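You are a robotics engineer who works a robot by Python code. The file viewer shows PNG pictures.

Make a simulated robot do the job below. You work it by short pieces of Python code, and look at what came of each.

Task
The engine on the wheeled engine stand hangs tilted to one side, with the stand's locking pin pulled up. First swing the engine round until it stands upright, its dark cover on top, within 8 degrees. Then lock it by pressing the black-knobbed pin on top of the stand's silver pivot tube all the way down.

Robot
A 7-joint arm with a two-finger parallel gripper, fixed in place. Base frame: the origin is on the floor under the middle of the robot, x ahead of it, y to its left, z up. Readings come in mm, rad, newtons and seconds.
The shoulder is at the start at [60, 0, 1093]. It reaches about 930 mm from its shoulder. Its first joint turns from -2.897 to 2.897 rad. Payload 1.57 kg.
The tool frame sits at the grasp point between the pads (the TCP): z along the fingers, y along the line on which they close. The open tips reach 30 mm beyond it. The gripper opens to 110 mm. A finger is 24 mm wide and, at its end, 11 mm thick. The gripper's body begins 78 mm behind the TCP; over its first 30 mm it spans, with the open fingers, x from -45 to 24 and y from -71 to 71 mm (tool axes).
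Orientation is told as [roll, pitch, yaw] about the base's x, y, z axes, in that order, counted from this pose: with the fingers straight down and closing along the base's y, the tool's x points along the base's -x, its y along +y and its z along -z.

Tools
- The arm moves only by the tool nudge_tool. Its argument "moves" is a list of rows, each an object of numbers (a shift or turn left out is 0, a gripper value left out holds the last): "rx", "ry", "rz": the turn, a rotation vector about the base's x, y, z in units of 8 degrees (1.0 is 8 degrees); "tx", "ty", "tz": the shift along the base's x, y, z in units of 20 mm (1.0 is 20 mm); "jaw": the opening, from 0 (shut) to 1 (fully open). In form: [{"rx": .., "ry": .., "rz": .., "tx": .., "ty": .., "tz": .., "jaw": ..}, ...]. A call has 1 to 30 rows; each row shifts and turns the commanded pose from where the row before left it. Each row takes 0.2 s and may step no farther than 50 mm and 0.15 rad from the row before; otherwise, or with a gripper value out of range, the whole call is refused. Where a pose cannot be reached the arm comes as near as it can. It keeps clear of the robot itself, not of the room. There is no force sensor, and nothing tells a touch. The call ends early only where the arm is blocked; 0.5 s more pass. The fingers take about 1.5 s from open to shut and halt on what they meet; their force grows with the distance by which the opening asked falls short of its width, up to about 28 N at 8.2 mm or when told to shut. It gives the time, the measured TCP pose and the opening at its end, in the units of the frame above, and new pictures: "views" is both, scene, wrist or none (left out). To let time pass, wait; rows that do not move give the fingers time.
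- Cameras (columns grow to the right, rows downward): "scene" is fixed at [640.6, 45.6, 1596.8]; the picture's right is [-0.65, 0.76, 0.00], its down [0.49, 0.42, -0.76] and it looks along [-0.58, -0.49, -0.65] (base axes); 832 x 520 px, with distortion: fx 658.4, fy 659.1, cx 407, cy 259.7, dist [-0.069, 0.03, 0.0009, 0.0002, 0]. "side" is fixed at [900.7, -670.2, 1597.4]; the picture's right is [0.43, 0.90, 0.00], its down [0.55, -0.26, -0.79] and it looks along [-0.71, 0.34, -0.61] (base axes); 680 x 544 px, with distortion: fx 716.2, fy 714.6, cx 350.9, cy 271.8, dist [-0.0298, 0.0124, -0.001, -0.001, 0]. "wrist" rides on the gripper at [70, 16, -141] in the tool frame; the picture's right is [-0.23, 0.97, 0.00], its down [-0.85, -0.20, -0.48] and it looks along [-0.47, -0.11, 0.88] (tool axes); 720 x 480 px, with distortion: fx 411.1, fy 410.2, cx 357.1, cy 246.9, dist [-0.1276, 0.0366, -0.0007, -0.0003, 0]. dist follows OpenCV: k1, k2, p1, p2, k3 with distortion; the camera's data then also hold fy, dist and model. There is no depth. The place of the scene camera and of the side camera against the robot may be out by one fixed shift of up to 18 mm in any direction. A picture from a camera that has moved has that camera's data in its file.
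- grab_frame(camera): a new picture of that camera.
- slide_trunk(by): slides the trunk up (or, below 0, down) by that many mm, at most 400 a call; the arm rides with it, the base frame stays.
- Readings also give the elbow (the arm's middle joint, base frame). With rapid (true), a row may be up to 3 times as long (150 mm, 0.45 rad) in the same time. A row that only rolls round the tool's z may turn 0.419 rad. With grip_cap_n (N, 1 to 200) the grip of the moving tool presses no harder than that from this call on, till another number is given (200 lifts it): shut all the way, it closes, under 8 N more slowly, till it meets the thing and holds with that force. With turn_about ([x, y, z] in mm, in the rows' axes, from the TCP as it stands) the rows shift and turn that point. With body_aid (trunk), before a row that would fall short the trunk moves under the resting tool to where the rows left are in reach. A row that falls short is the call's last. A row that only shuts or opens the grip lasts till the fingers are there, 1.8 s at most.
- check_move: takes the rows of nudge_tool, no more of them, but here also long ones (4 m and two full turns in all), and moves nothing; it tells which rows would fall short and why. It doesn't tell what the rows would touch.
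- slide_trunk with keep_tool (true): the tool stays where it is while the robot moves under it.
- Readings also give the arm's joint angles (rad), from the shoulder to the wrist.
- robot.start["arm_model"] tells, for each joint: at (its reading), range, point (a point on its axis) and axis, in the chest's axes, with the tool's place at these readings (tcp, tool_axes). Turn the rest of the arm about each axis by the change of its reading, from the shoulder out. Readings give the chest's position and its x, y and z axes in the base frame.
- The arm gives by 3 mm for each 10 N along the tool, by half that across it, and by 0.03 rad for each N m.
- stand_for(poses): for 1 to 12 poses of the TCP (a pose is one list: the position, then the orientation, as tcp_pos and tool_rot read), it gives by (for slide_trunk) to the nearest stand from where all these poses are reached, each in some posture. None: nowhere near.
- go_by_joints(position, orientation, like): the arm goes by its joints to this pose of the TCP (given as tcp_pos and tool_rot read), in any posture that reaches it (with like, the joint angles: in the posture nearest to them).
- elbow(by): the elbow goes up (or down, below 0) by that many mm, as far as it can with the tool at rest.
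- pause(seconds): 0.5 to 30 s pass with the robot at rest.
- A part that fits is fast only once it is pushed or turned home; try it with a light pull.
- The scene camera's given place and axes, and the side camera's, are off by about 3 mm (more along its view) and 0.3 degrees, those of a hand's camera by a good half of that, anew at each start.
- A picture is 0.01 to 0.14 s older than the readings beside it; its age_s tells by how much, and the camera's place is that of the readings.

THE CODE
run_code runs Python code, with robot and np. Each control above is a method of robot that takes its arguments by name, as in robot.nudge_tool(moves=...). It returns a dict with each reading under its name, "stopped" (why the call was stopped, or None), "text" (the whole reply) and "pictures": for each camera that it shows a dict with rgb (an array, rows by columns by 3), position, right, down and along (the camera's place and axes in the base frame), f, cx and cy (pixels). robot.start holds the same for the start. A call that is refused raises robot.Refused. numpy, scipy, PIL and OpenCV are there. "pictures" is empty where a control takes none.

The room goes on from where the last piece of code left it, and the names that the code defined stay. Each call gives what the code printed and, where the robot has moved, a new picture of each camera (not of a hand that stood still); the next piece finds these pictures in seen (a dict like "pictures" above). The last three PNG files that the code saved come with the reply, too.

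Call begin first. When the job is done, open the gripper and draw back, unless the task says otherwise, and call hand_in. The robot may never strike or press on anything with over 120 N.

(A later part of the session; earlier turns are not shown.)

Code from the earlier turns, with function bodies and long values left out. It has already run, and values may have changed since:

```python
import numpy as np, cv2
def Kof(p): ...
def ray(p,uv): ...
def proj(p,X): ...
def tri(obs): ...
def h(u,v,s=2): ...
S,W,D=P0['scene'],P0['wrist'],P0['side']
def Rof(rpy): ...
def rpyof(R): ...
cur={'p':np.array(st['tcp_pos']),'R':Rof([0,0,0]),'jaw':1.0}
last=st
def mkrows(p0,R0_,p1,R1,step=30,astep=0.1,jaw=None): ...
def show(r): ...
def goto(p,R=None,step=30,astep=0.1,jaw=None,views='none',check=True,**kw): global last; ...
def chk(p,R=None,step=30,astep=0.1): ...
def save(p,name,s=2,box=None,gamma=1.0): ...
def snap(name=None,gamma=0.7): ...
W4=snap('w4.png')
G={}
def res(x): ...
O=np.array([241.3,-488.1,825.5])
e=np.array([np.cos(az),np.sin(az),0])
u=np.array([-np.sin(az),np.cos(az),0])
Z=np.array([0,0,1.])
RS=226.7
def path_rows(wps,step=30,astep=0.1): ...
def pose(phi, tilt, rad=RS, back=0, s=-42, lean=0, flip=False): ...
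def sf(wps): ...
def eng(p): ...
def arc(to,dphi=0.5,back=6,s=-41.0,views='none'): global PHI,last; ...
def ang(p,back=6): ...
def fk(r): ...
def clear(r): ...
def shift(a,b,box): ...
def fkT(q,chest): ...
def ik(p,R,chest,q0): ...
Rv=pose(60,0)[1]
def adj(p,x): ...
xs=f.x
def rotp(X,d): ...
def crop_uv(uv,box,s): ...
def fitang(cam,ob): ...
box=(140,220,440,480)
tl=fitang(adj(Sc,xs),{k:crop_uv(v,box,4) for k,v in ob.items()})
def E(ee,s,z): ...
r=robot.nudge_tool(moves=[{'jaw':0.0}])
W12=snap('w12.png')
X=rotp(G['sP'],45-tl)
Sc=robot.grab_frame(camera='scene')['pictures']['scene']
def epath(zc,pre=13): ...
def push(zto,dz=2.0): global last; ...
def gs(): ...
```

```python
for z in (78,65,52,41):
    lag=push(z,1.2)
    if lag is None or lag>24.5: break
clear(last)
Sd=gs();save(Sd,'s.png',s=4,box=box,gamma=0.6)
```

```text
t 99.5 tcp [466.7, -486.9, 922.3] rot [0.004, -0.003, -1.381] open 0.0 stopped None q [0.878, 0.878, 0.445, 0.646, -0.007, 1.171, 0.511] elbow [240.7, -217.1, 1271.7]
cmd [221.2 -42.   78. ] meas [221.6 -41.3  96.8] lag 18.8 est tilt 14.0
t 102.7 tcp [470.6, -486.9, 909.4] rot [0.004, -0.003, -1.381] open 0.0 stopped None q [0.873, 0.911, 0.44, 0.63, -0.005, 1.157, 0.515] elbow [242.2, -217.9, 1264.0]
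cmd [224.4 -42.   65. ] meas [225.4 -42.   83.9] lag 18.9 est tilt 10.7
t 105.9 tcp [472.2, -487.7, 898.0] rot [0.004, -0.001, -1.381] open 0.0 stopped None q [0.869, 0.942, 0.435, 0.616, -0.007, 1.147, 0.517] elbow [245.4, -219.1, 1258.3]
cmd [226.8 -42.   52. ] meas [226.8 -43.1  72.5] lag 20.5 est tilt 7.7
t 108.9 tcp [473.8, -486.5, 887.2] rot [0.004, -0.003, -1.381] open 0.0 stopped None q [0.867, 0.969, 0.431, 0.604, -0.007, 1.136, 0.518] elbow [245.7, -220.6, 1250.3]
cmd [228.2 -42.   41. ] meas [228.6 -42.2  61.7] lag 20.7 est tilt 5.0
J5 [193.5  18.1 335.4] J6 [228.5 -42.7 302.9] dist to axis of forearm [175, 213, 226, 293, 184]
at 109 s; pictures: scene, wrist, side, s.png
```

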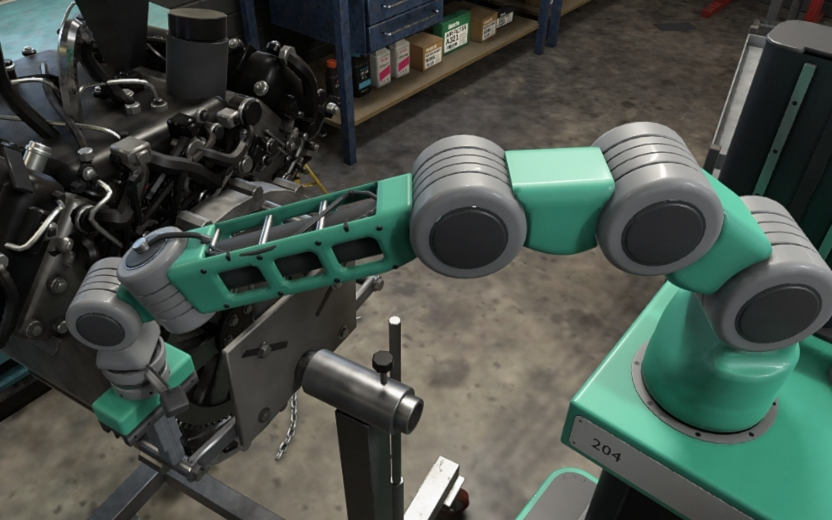

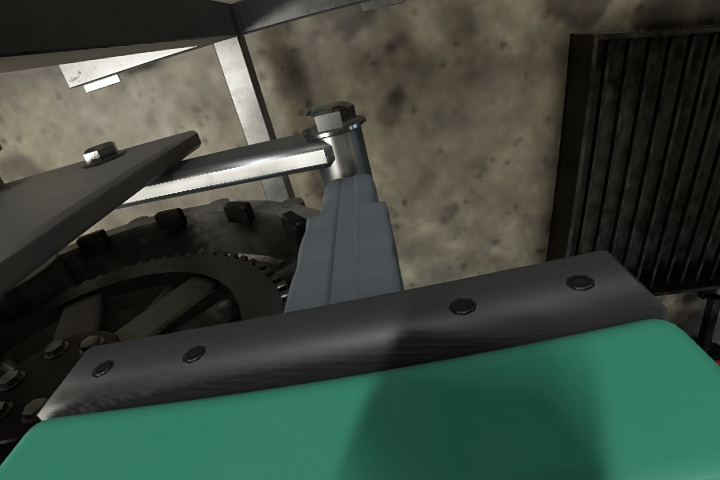

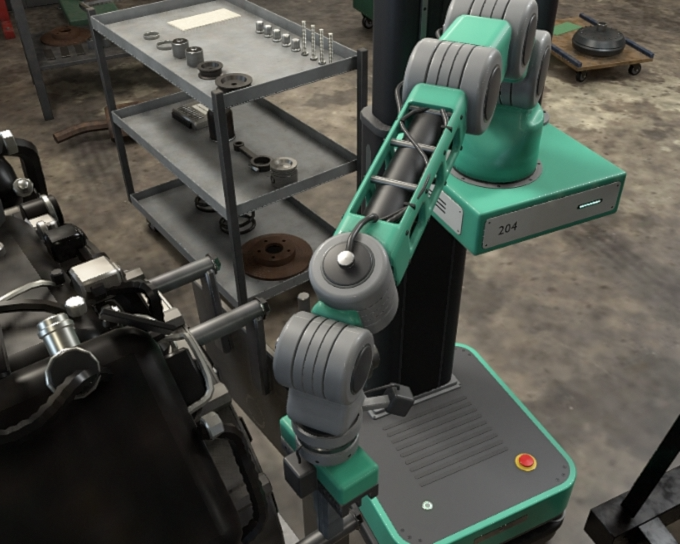

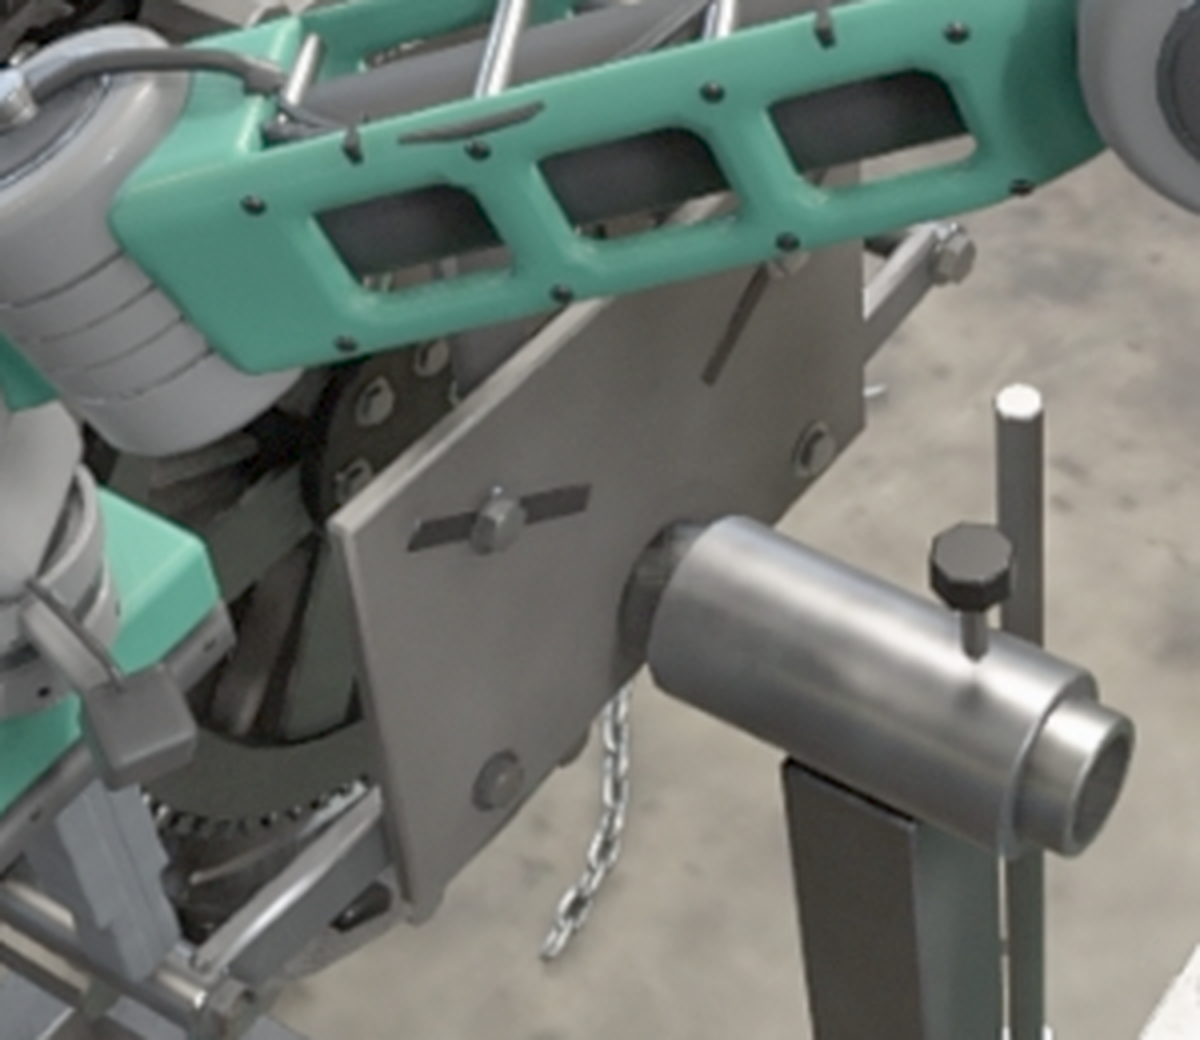

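```python
ob={'A':(352,533),'bA':(503,525),'bC':(502,782),'bD':(818,450),'sL':(958,256),'sP':(234,1010),'C':(415,915)}
tl=fitang(adj(Sd,xs),{k:crop_uv(v,box,4) for k,v in ob.items()})
dz=RS*np.sin(np.radians(tl));print(dz)
assert 0<dz<25
lag=push(41-dz+0.5,1.0)
Se=gs();save(Se,'s.png',s=4,box=box,gamma=0.6)
```

```text
tilt left 3.79 {'A': (np.float64(4.3), 2.3), 'bA': (np.float64(3.1), 1.1), 'bC': (np.float64(3.3), 2.7), 'bD': (np.float64(4.7), 0.4), 'sL': (np.float64(3.7), 1.8), 'sP': (np.float64(4.0), 0.8), 'C': (np.float64(0.2), 2.9)}
14.999279616754528
t 112.9 tcp [475.4, -485.3, 872.5] rot [0.003, -0.001, -1.379] open 0.0 stopped None q [0.866, 1.007, 0.422, 0.588, -0.005, 1.124, 0.52] elbow [250.8, -224.5, 1240.8]
cmd [229.3 -42.   26.5] meas [230.4 -41.3  47. ] lag 20.5 est tilt 1.3
at 113 s; pictures: scene, wrist, side, s.png
```

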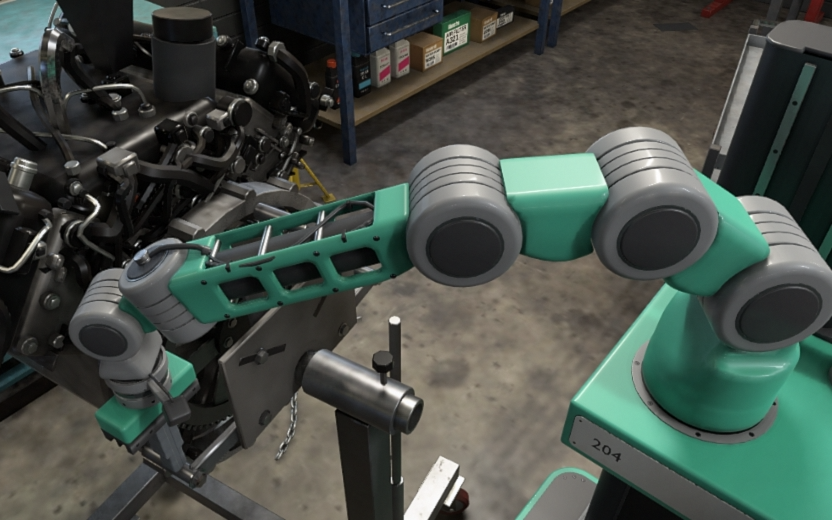

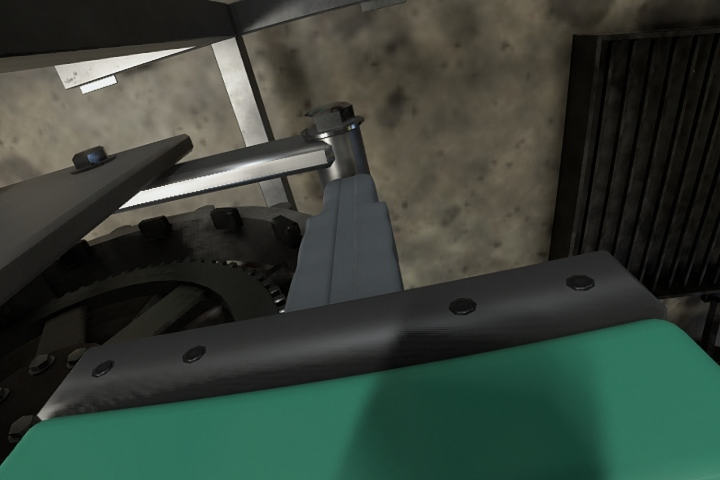

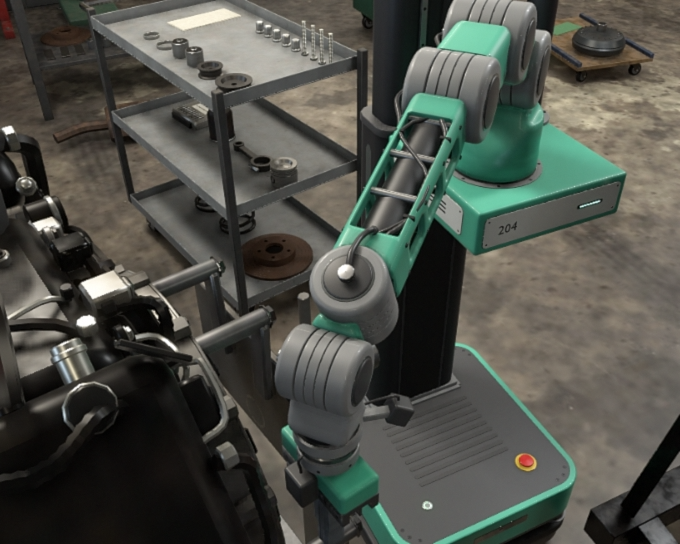

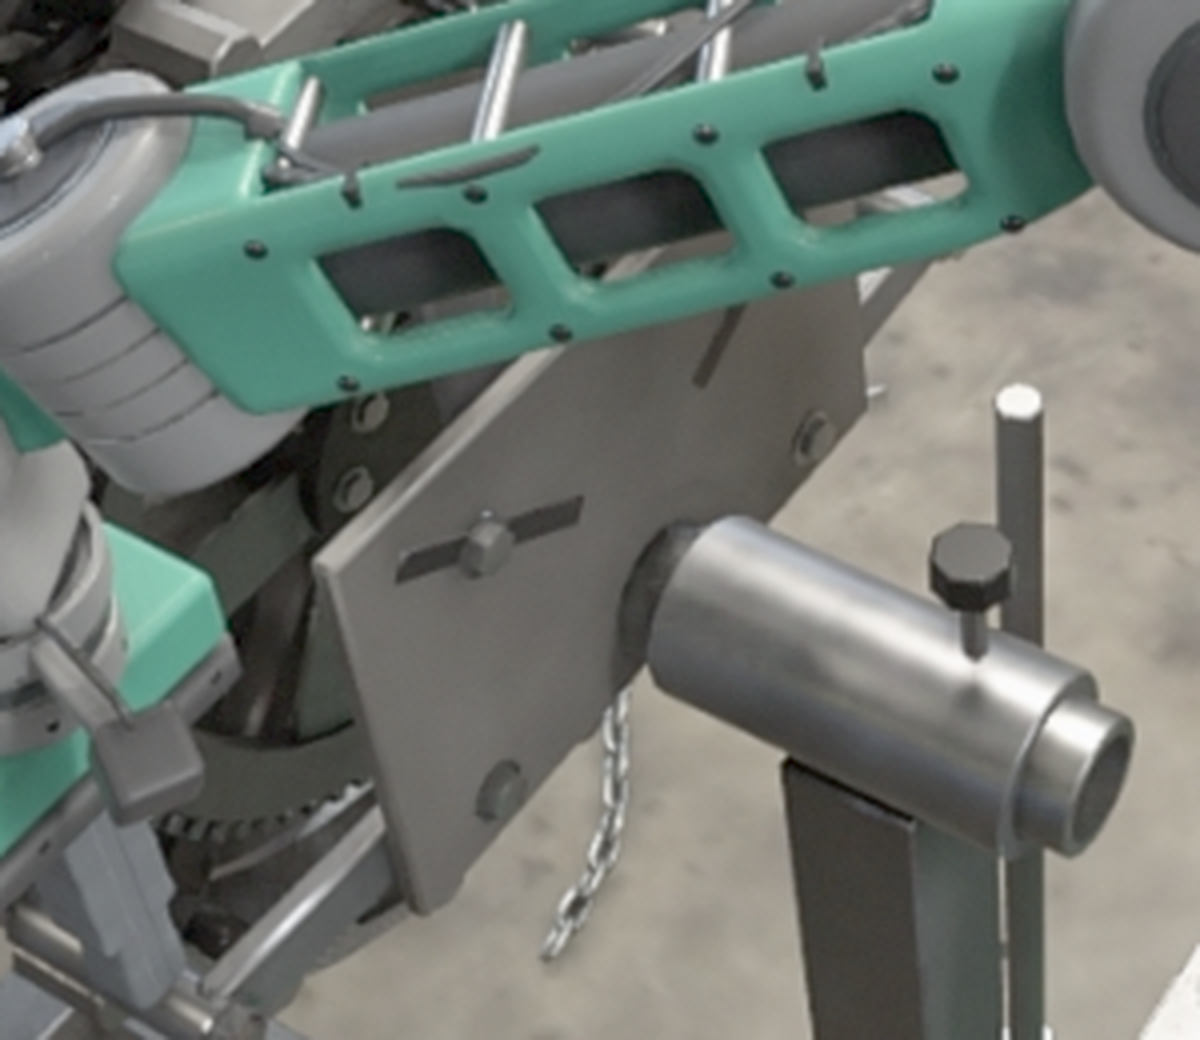

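```python
r=goto(E(229.3,-42,60),step=3)
p=E(229,-30,200);chk(p,step=15);r=goto(p,step=15)
p=E(150,100,240);chk(p,step=15);r=goto(p,step=15)
W13=snap('w13.png')
p=E(0,110,260);chk(p,step=15);r=goto(p,step=15)
W14=snap('w14.png')
```

```text
t 115.7 tcp [473.5, -485.0, 884.7] rot [0.002, -0.002, -1.38] open 0.0 stopped None q [0.866, 0.948, 0.442, 0.628, -0.002, 1.122, 0.515] elbow [245.8, -219.8, 1251.4]
every row is in reach
t 118.1 tcp [471.6, -473.6, 1023.0] rot [0.002, -0.002, -1.38] open 0.0 stopped None q [0.855, 0.71, 0.394, 0.707, -0.002, 1.328, 0.527] elbow [233.2, -195.2, 1318.7]
every row is in reach
t 120.8 tcp [369.6, -359.3, 1062.4] rot [0.002, -0.002, -1.38] open 0.0 stopped None q [0.86, -0.007, 0.648, 1.365, -0.002, 1.133, 0.52] elbow [140.7, -91.7, 1428.0]
every row is in reach
t 124.0 tcp [220.6, -378.6, 1083.1] rot [0.002, -0.002, -1.38] open 0.0 stopped None q [1.173, -0.244, 0.66, 1.592, -0.005, 1.133, 0.211] elbow [80.9, -51.5, 1449.7]
at 125 s; pictures: scene, wrist, side, w13.png, w14.png
```

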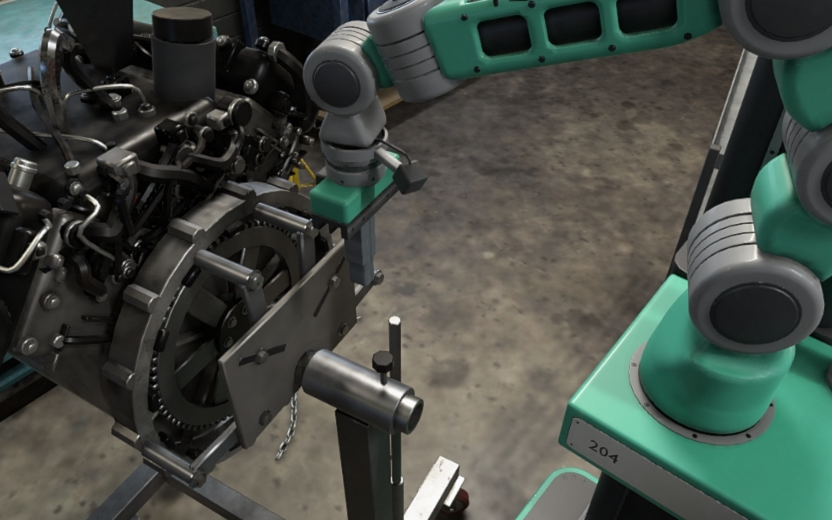

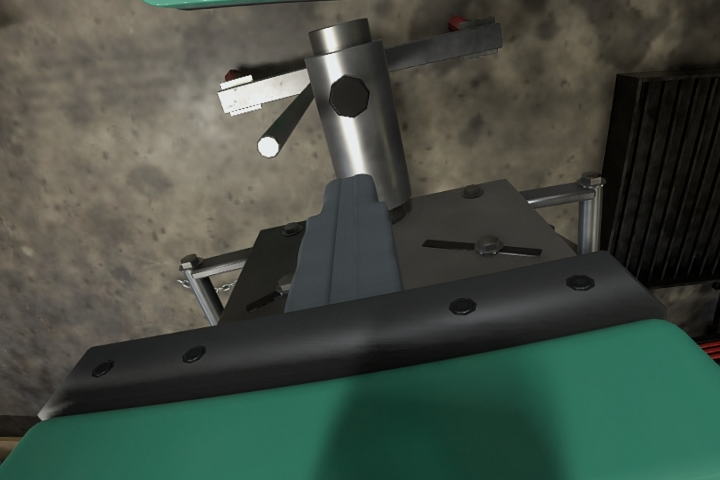

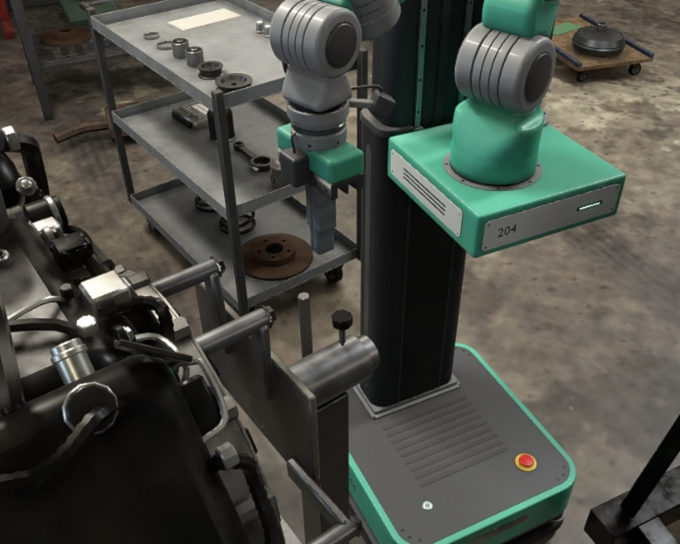

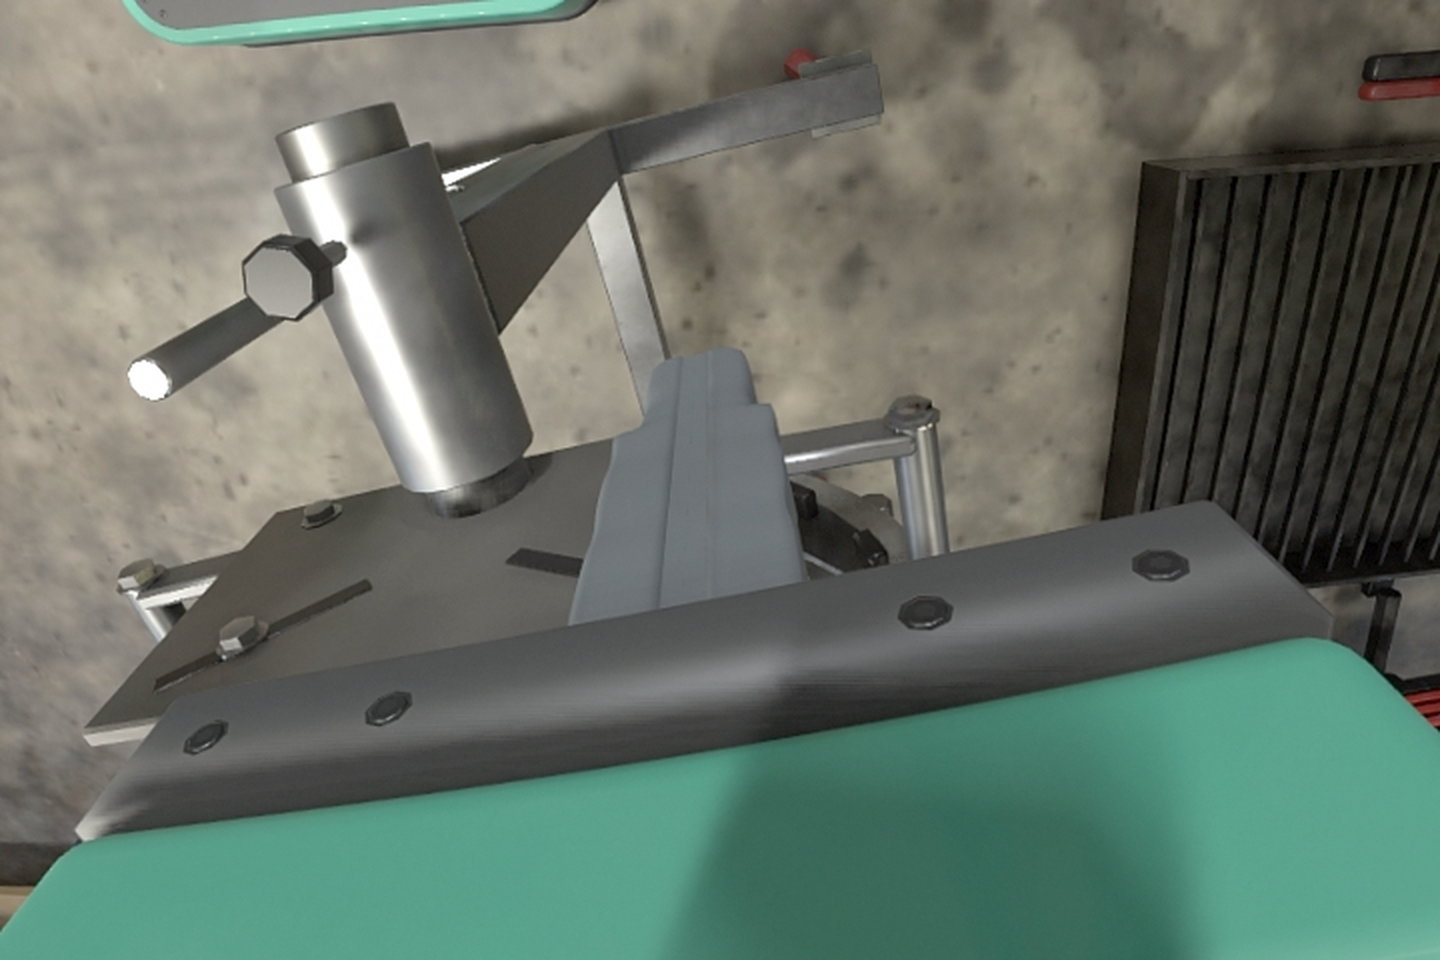

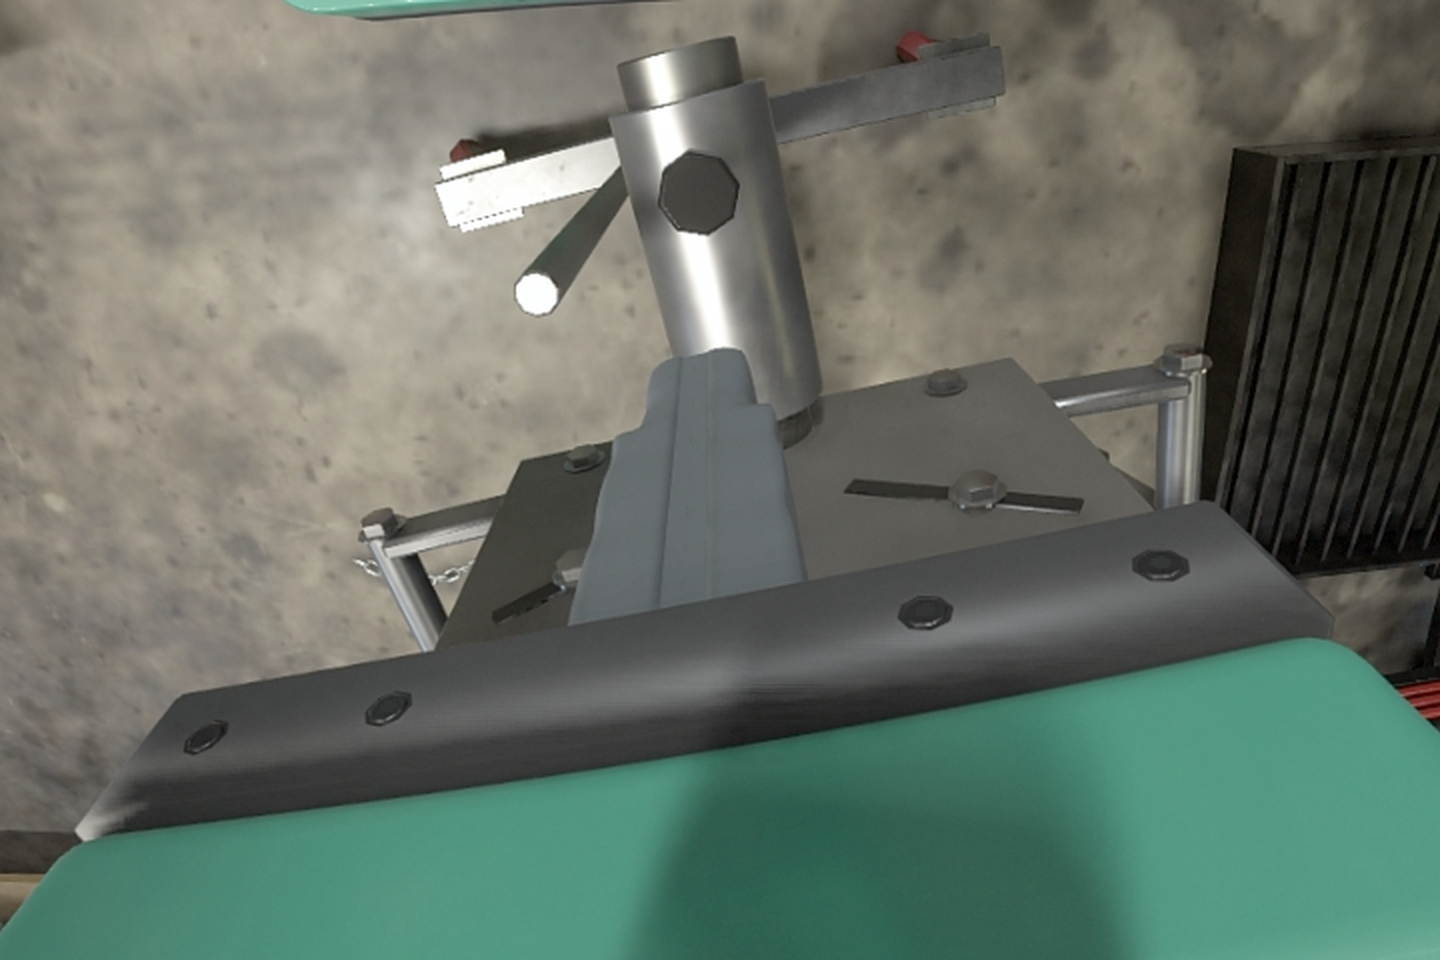

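```python
fitang(W13,{k:h(*v) for k,v in {'sP':(911,402),'sL':(137,566),'B':(84,729),'bB':(238,625),'bD':(318,506)}.items()})
fitang(W14,{k:h(*v) for k,v in {'sP':(1182,349),'sL':(378,514),'bA':(980,479),'bC':(944,375),'bD':(581,451)}.items()})
a=tri([(W13,h(911,402)),(W14,h(1182,349))]);b=tri([(W13,h(137,566)),(W14,h(378,514))]);print(eng(a[0]),a[1],eng(b[0]),b[1])
K,er=tri([(W13,h(279,281)),(W14,h(699,192))]);print('knob',K,er,eng(K))
print('pin foot',eng(tri([(W13,h(338,250)),(W4,h(333,104))])[0]))
print('rod',eng(tri([(W13,h(149,380)),(W14,h(536,294))])[0]))
Sf=gs();save(Sf,'s.png',s=6,box=(340,310,440,440),gamma=0.6)
Df=robot.grab_frame(camera='side')['pictures']['side'];save(Df,'d.png',s=6,box=(280,280,400,410),gamma=0.6)
```

```text
tilt left 0.91 {'sP': (np.float64(0.1), 1.6), 'sL': (np.float64(1.4), 1.5), 'B': (np.float64(0.7), 1.0), 'bB': (np.float64(-0.5), 4.6), 'bD': (np.float64(2.0), 0.4)}
tilt left 0.03 {'sP': (np.float64(0.1), 0.6), 'sL': (np.float64(1.3), 1.4), 'bA': (np.float64(-1.8), 2.1), 'bC': (np.float64(3.7), 3.9), 'bD': (np.float64(0.4), 0.3)}
[229.2  -2.1  -4.7] [0.4, 0.4] [-226.2   -2.1   -6.1] [0.1, 0.1]
knob [ 216.4 -348.5  922.6] [0.1, 0.1] [  1.8 141.8  97.1]
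pin foot [  1.5 141.9  46.5]
rod [-65.4 120.6  99. ]
at 125 s; pictures: s.png, d.png
```

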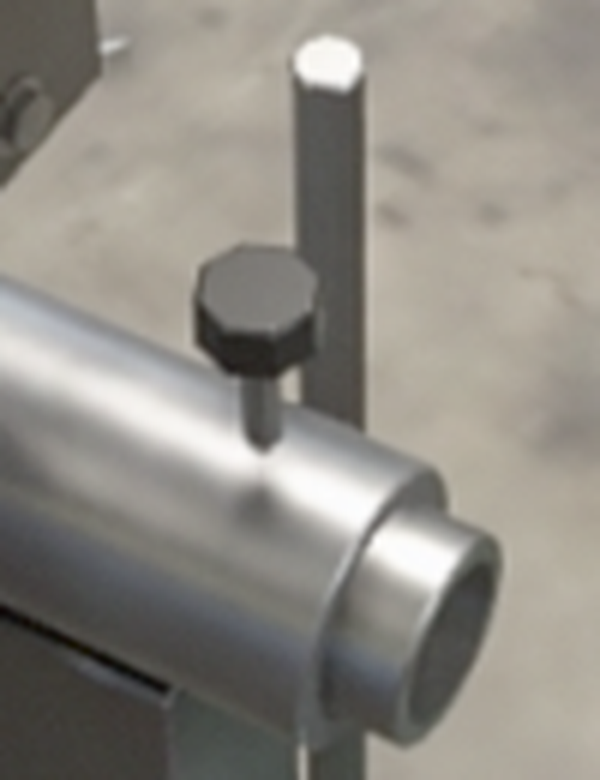

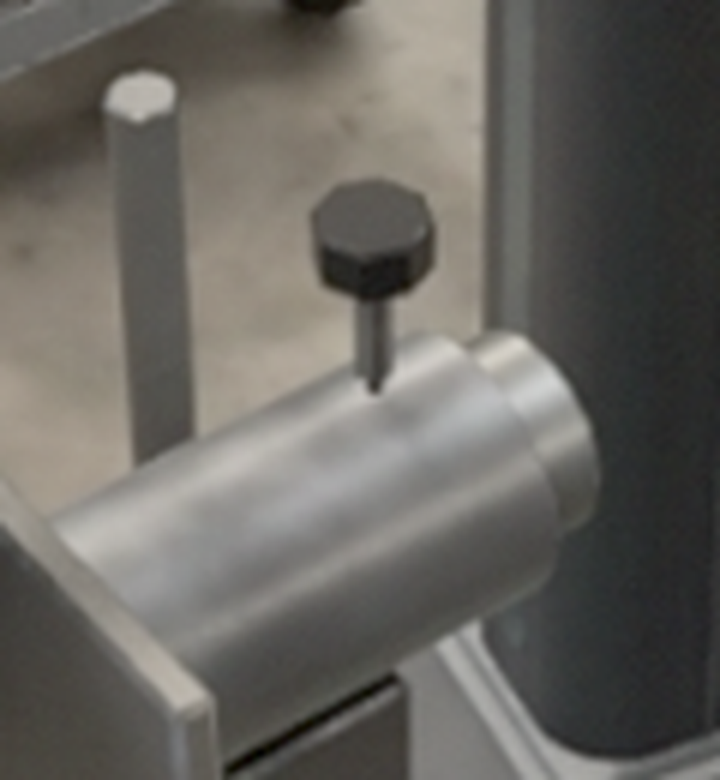

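```python
p=E(1.5,141.3,150);chk(p,step=8);r=goto(p,step=8)
print(robot.check_move(moves=path_rows([(E(1.5,141.3,70),Rv)],step=4))['text'])
W15=snap('w15.png');r=robot.pause(seconds=0.5);print(eng(r['tcp_pos']))
print(proj(W15,[K])*2)
Sg=gs();save(Sg,'s.png',s=6,box=(340,290,440,440),gamma=0.6)
Dg=robot.grab_frame(camera='side')['pictures']['side'];save(Dg,'d.png',s=6,box=(280,260,400,410),gamma=0.6)
```

```text
every row is in reach
t 127.9 tcp [217.2, -346.7, 974.4] rot [0.002, -0.002, -1.38] open 0.0 stopped None q [1.147, -0.236, 0.798, 1.731, -0.002, 0.848, 0.234] elbow [91.9, -67.7, 1434.3]
every row is in reach
[  2.8 143.6 149.1]
[[712.50347011 383.41636717]]
at 129 s; pictures: scene, wrist, side, w15.png, s.png, d.png
```

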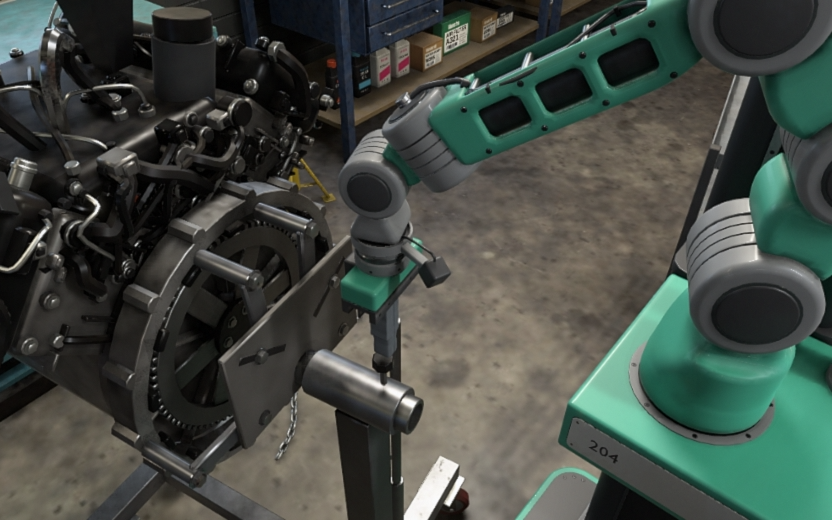

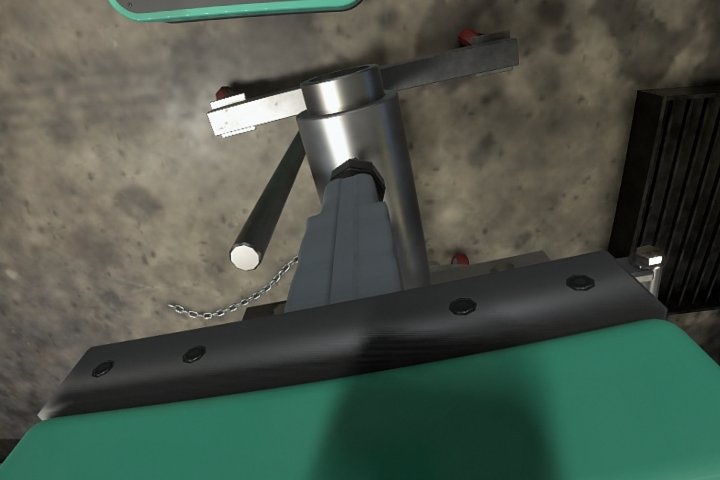

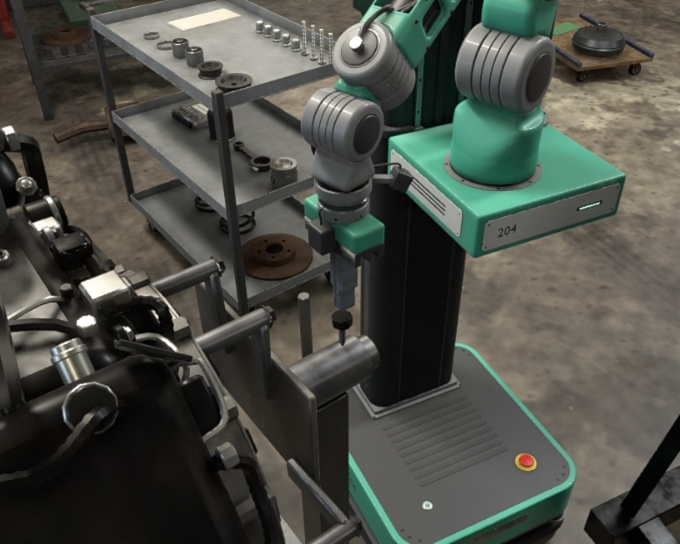

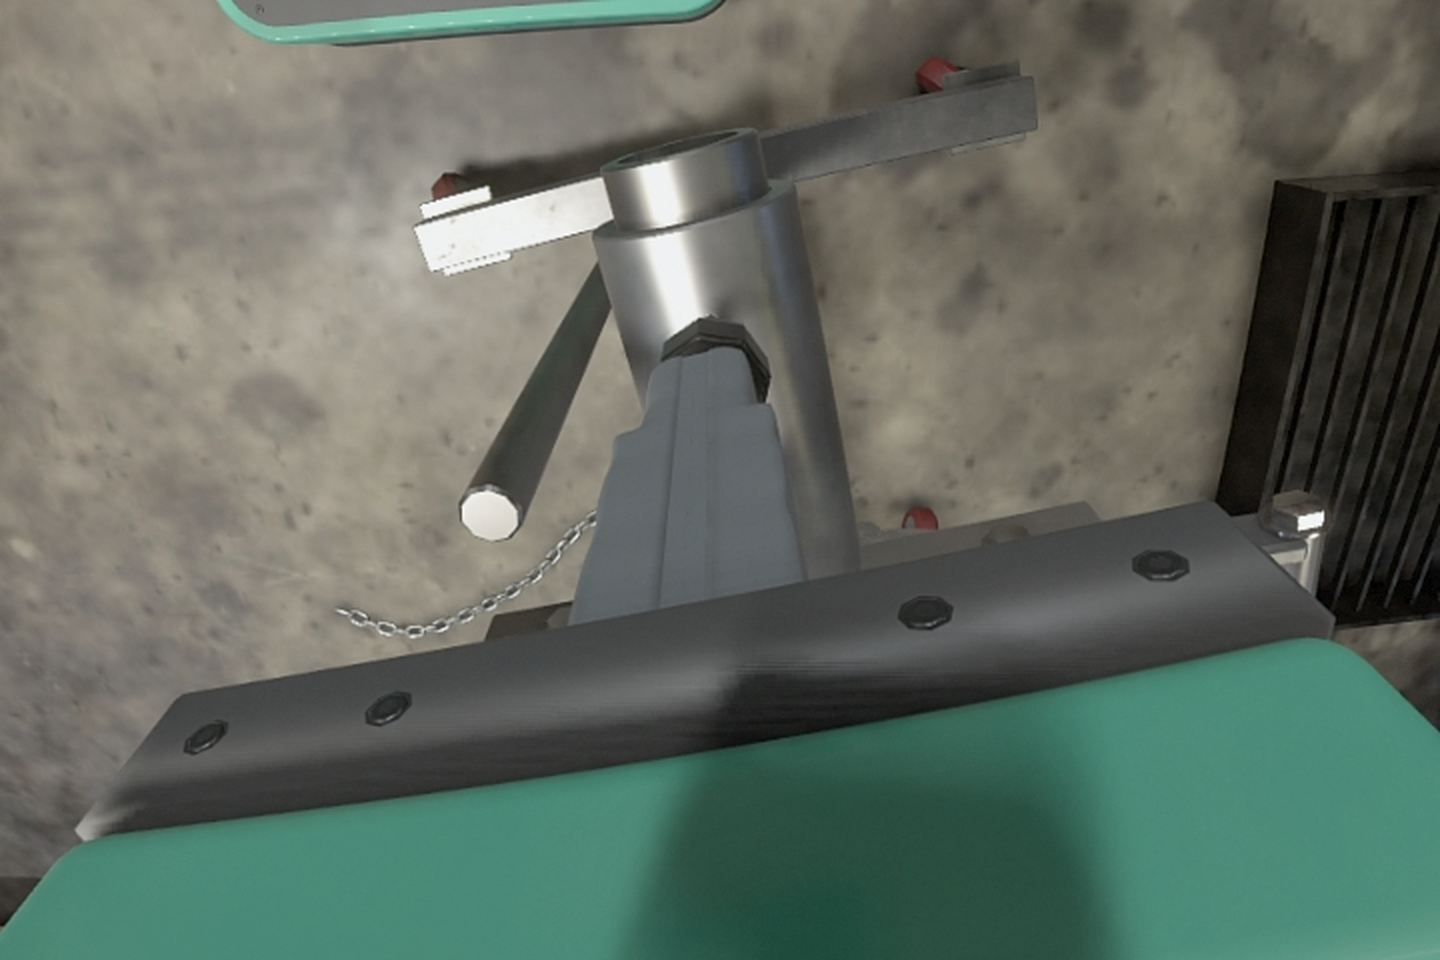

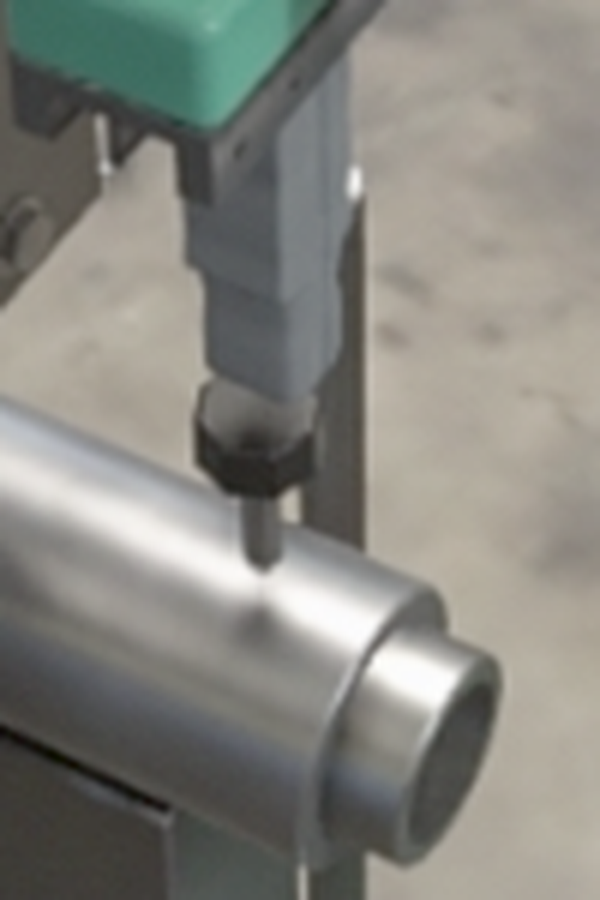

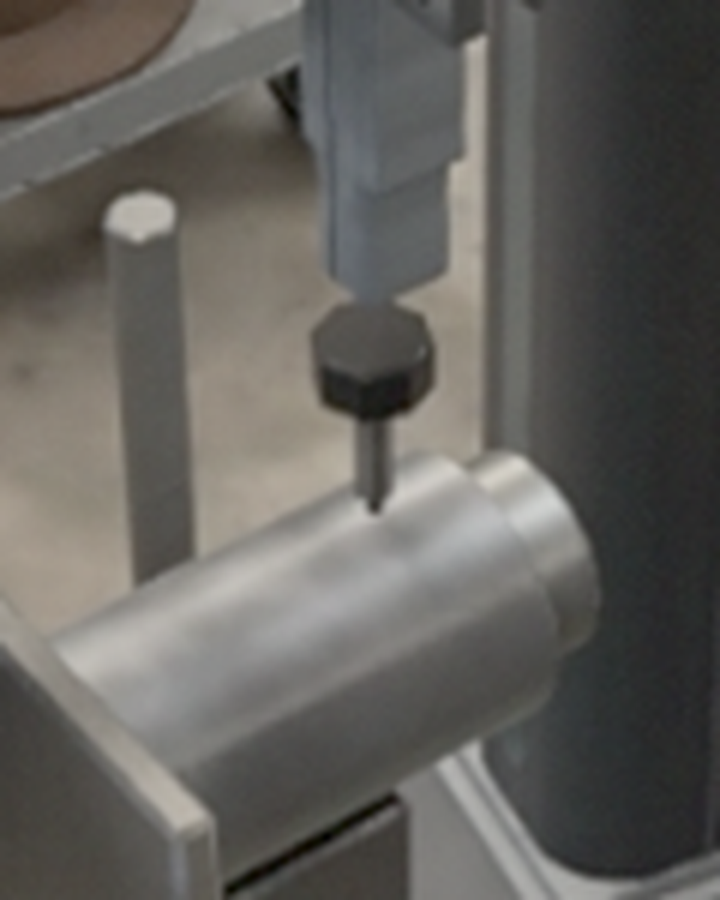

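```python
def press(z,step=1.5):
    rows=path_rows([(E(1.0,138.5,z),Rv)],step=step)
    r=robot.nudge_tool(moves=rows);cur['p']=E(1.0,138.5,z)
    if r['stopped']: print(r['text'])
    r=robot.pause(seconds=0.5);m=eng(r['tcp_pos']);print('cmd',z,'meas',m,'lag',round(m[2]-z,1),r['tool_rot']);return m[2]-z
for z in (138,130,124,118,112,106,100,94,88,83,78,73,69):
    lag=press(z)
    if lag>8: break
Sg=gs();save(Sg,'s.png',s=6,box=(340,290,440,440),gamma=0.6)
Dg=robot.grab_frame(camera='side')['pictures']['side'];save(Dg,'d.png',s=6,box=(280,260,400,410),gamma=0.6)
```

```text
cmd 138 meas [  0.5 139.3 137.3] lag -0.7 [0.002, -0.002, -1.38]
cmd 130 meas [  1.2 140.5 130.9] lag 0.9 [0.002, -0.002, -1.38]
cmd 124 meas [  1.9 140.1 122.4] lag -1.6 [0.0, 0.0, -1.38]
cmd 118 meas [ -0.3 139.6 117.2] lag -0.8 [0.002, 0.0, -1.38]
cmd 112 meas [  0.3 140.2 110.9] lag -1.1 [0.002, -0.002, -1.38]
cmd 106 meas [  1. 141. 104.] lag -2.0 [0.0, -0.002, -1.38]
cmd 100 meas [  1.3 140.1 100.6] lag 0.6 [0.002, 0.0, -1.38]
cmd 94 meas [  1.3 140.1 100.6] lag 6.6 [0.002, 0.0, -1.38]
cmd 88 meas [  1.2 140.1 100.6] lag 12.6 [0.004, 0.0, -1.38]
at 144 s; pictures: scene, wrist, side, s.png, d.png
```

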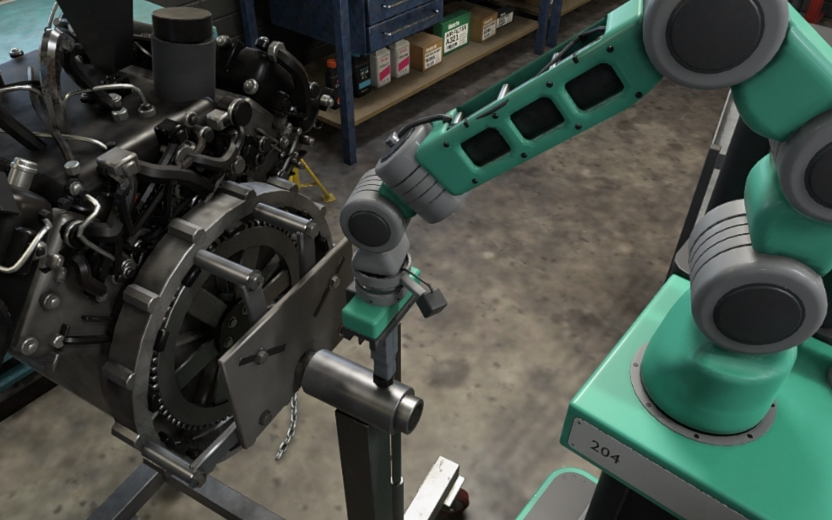

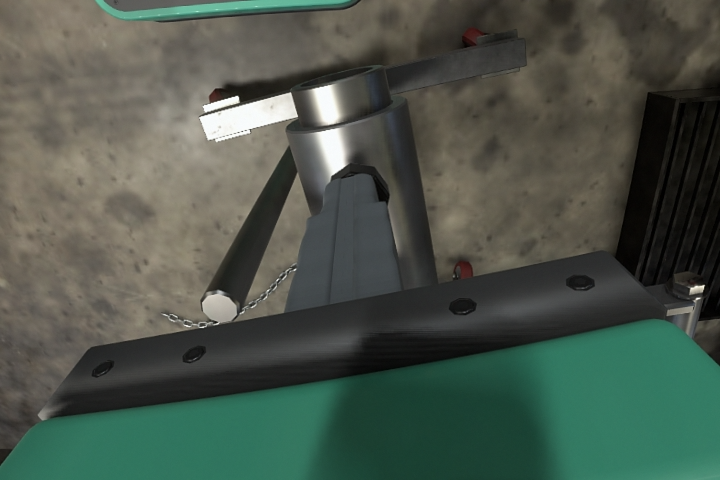

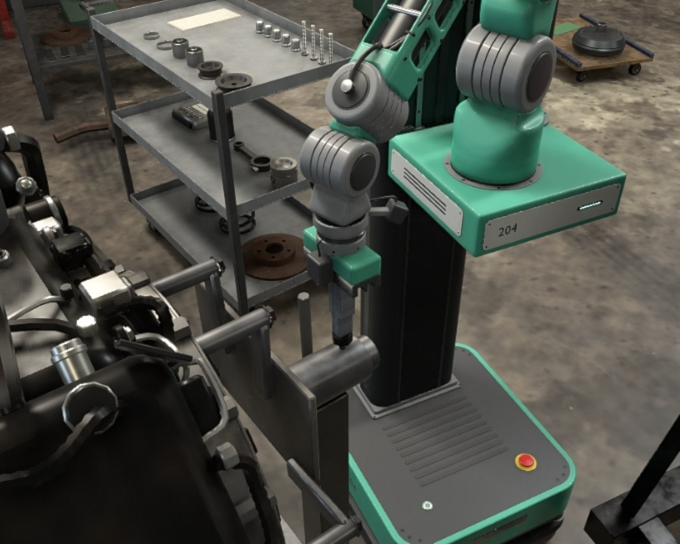

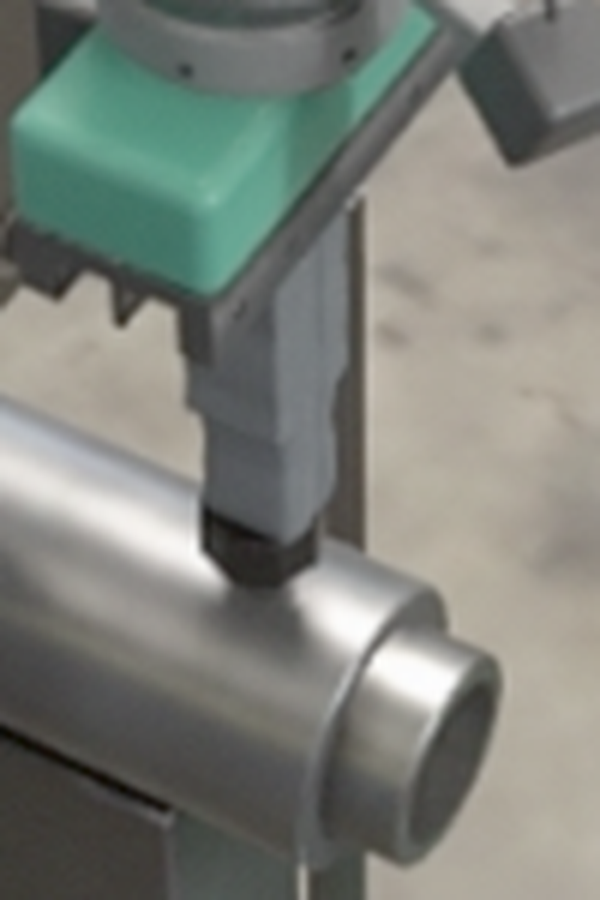

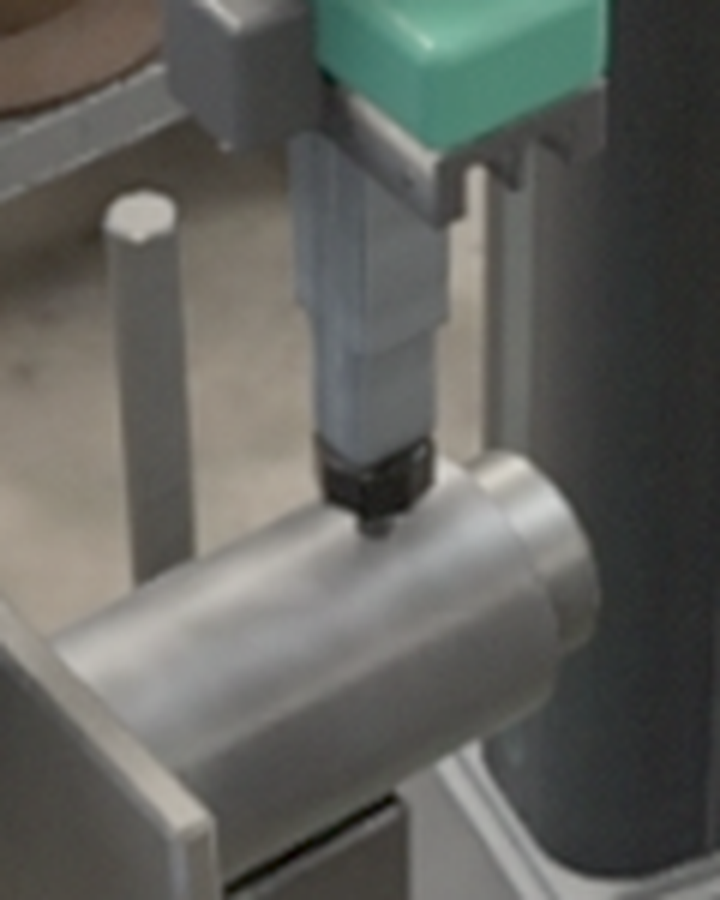

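```python
r=goto(E(1.0,138.5,115),step=3)
r=goto(E(1.0,138.5,200),step=12)
p=E(130,100,240);chk(p,step=15);r=goto(p,step=15,jaw=1.0)
robot.pause(seconds=2)
W16=snap('w16.png')
Sg=gs();save(Sg,'s.png',s=6,box=(340,310,440,440),gamma=0.6)
Dg=robot.grab_frame(camera='side')['pictures']['side'];save(Dg,'d.png',s=6,box=(280,280,400,410),gamma=0.6)
print('engine shift since before press',shift(Sf,Sg,(20,20,300,200)),'stand shift since start',shift(S,Sg,(330,420,470,515)))
```

```text
t 146.5 tcp [214.7, -351.3, 940.7] rot [0.002, -0.002, -1.38] open 0.0 stopped None q [1.155, -0.173, 0.831, 1.714, -0.002, 0.768, 0.227] elbow [100.3, -89.2, 1422.0]
t 148.5 tcp [215.7, -352.1, 1025.4] rot [0.002, -0.002, -1.38] open 0.0 stopped None q [1.155, -0.279, 0.719, 1.728, -0.002, 0.972, 0.225] elbow [83.7, -52.8, 1446.2]
every row is in reach
t 151.0 tcp [350.3, -363.7, 1064.8] rot [0.001, -0.007, -1.38] open 110.2 stopped None q [0.895, -0.023, 0.616, 1.422, 0.005, 1.122, 0.482] elbow [132.9, -86.7, 1434.7]
engine shift since before press [-0.05 -0.06] stand shift since start [-0.21 -0.05]
at 154 s; pictures: scene, wrist, side, w16.png, s.png, d.png
```

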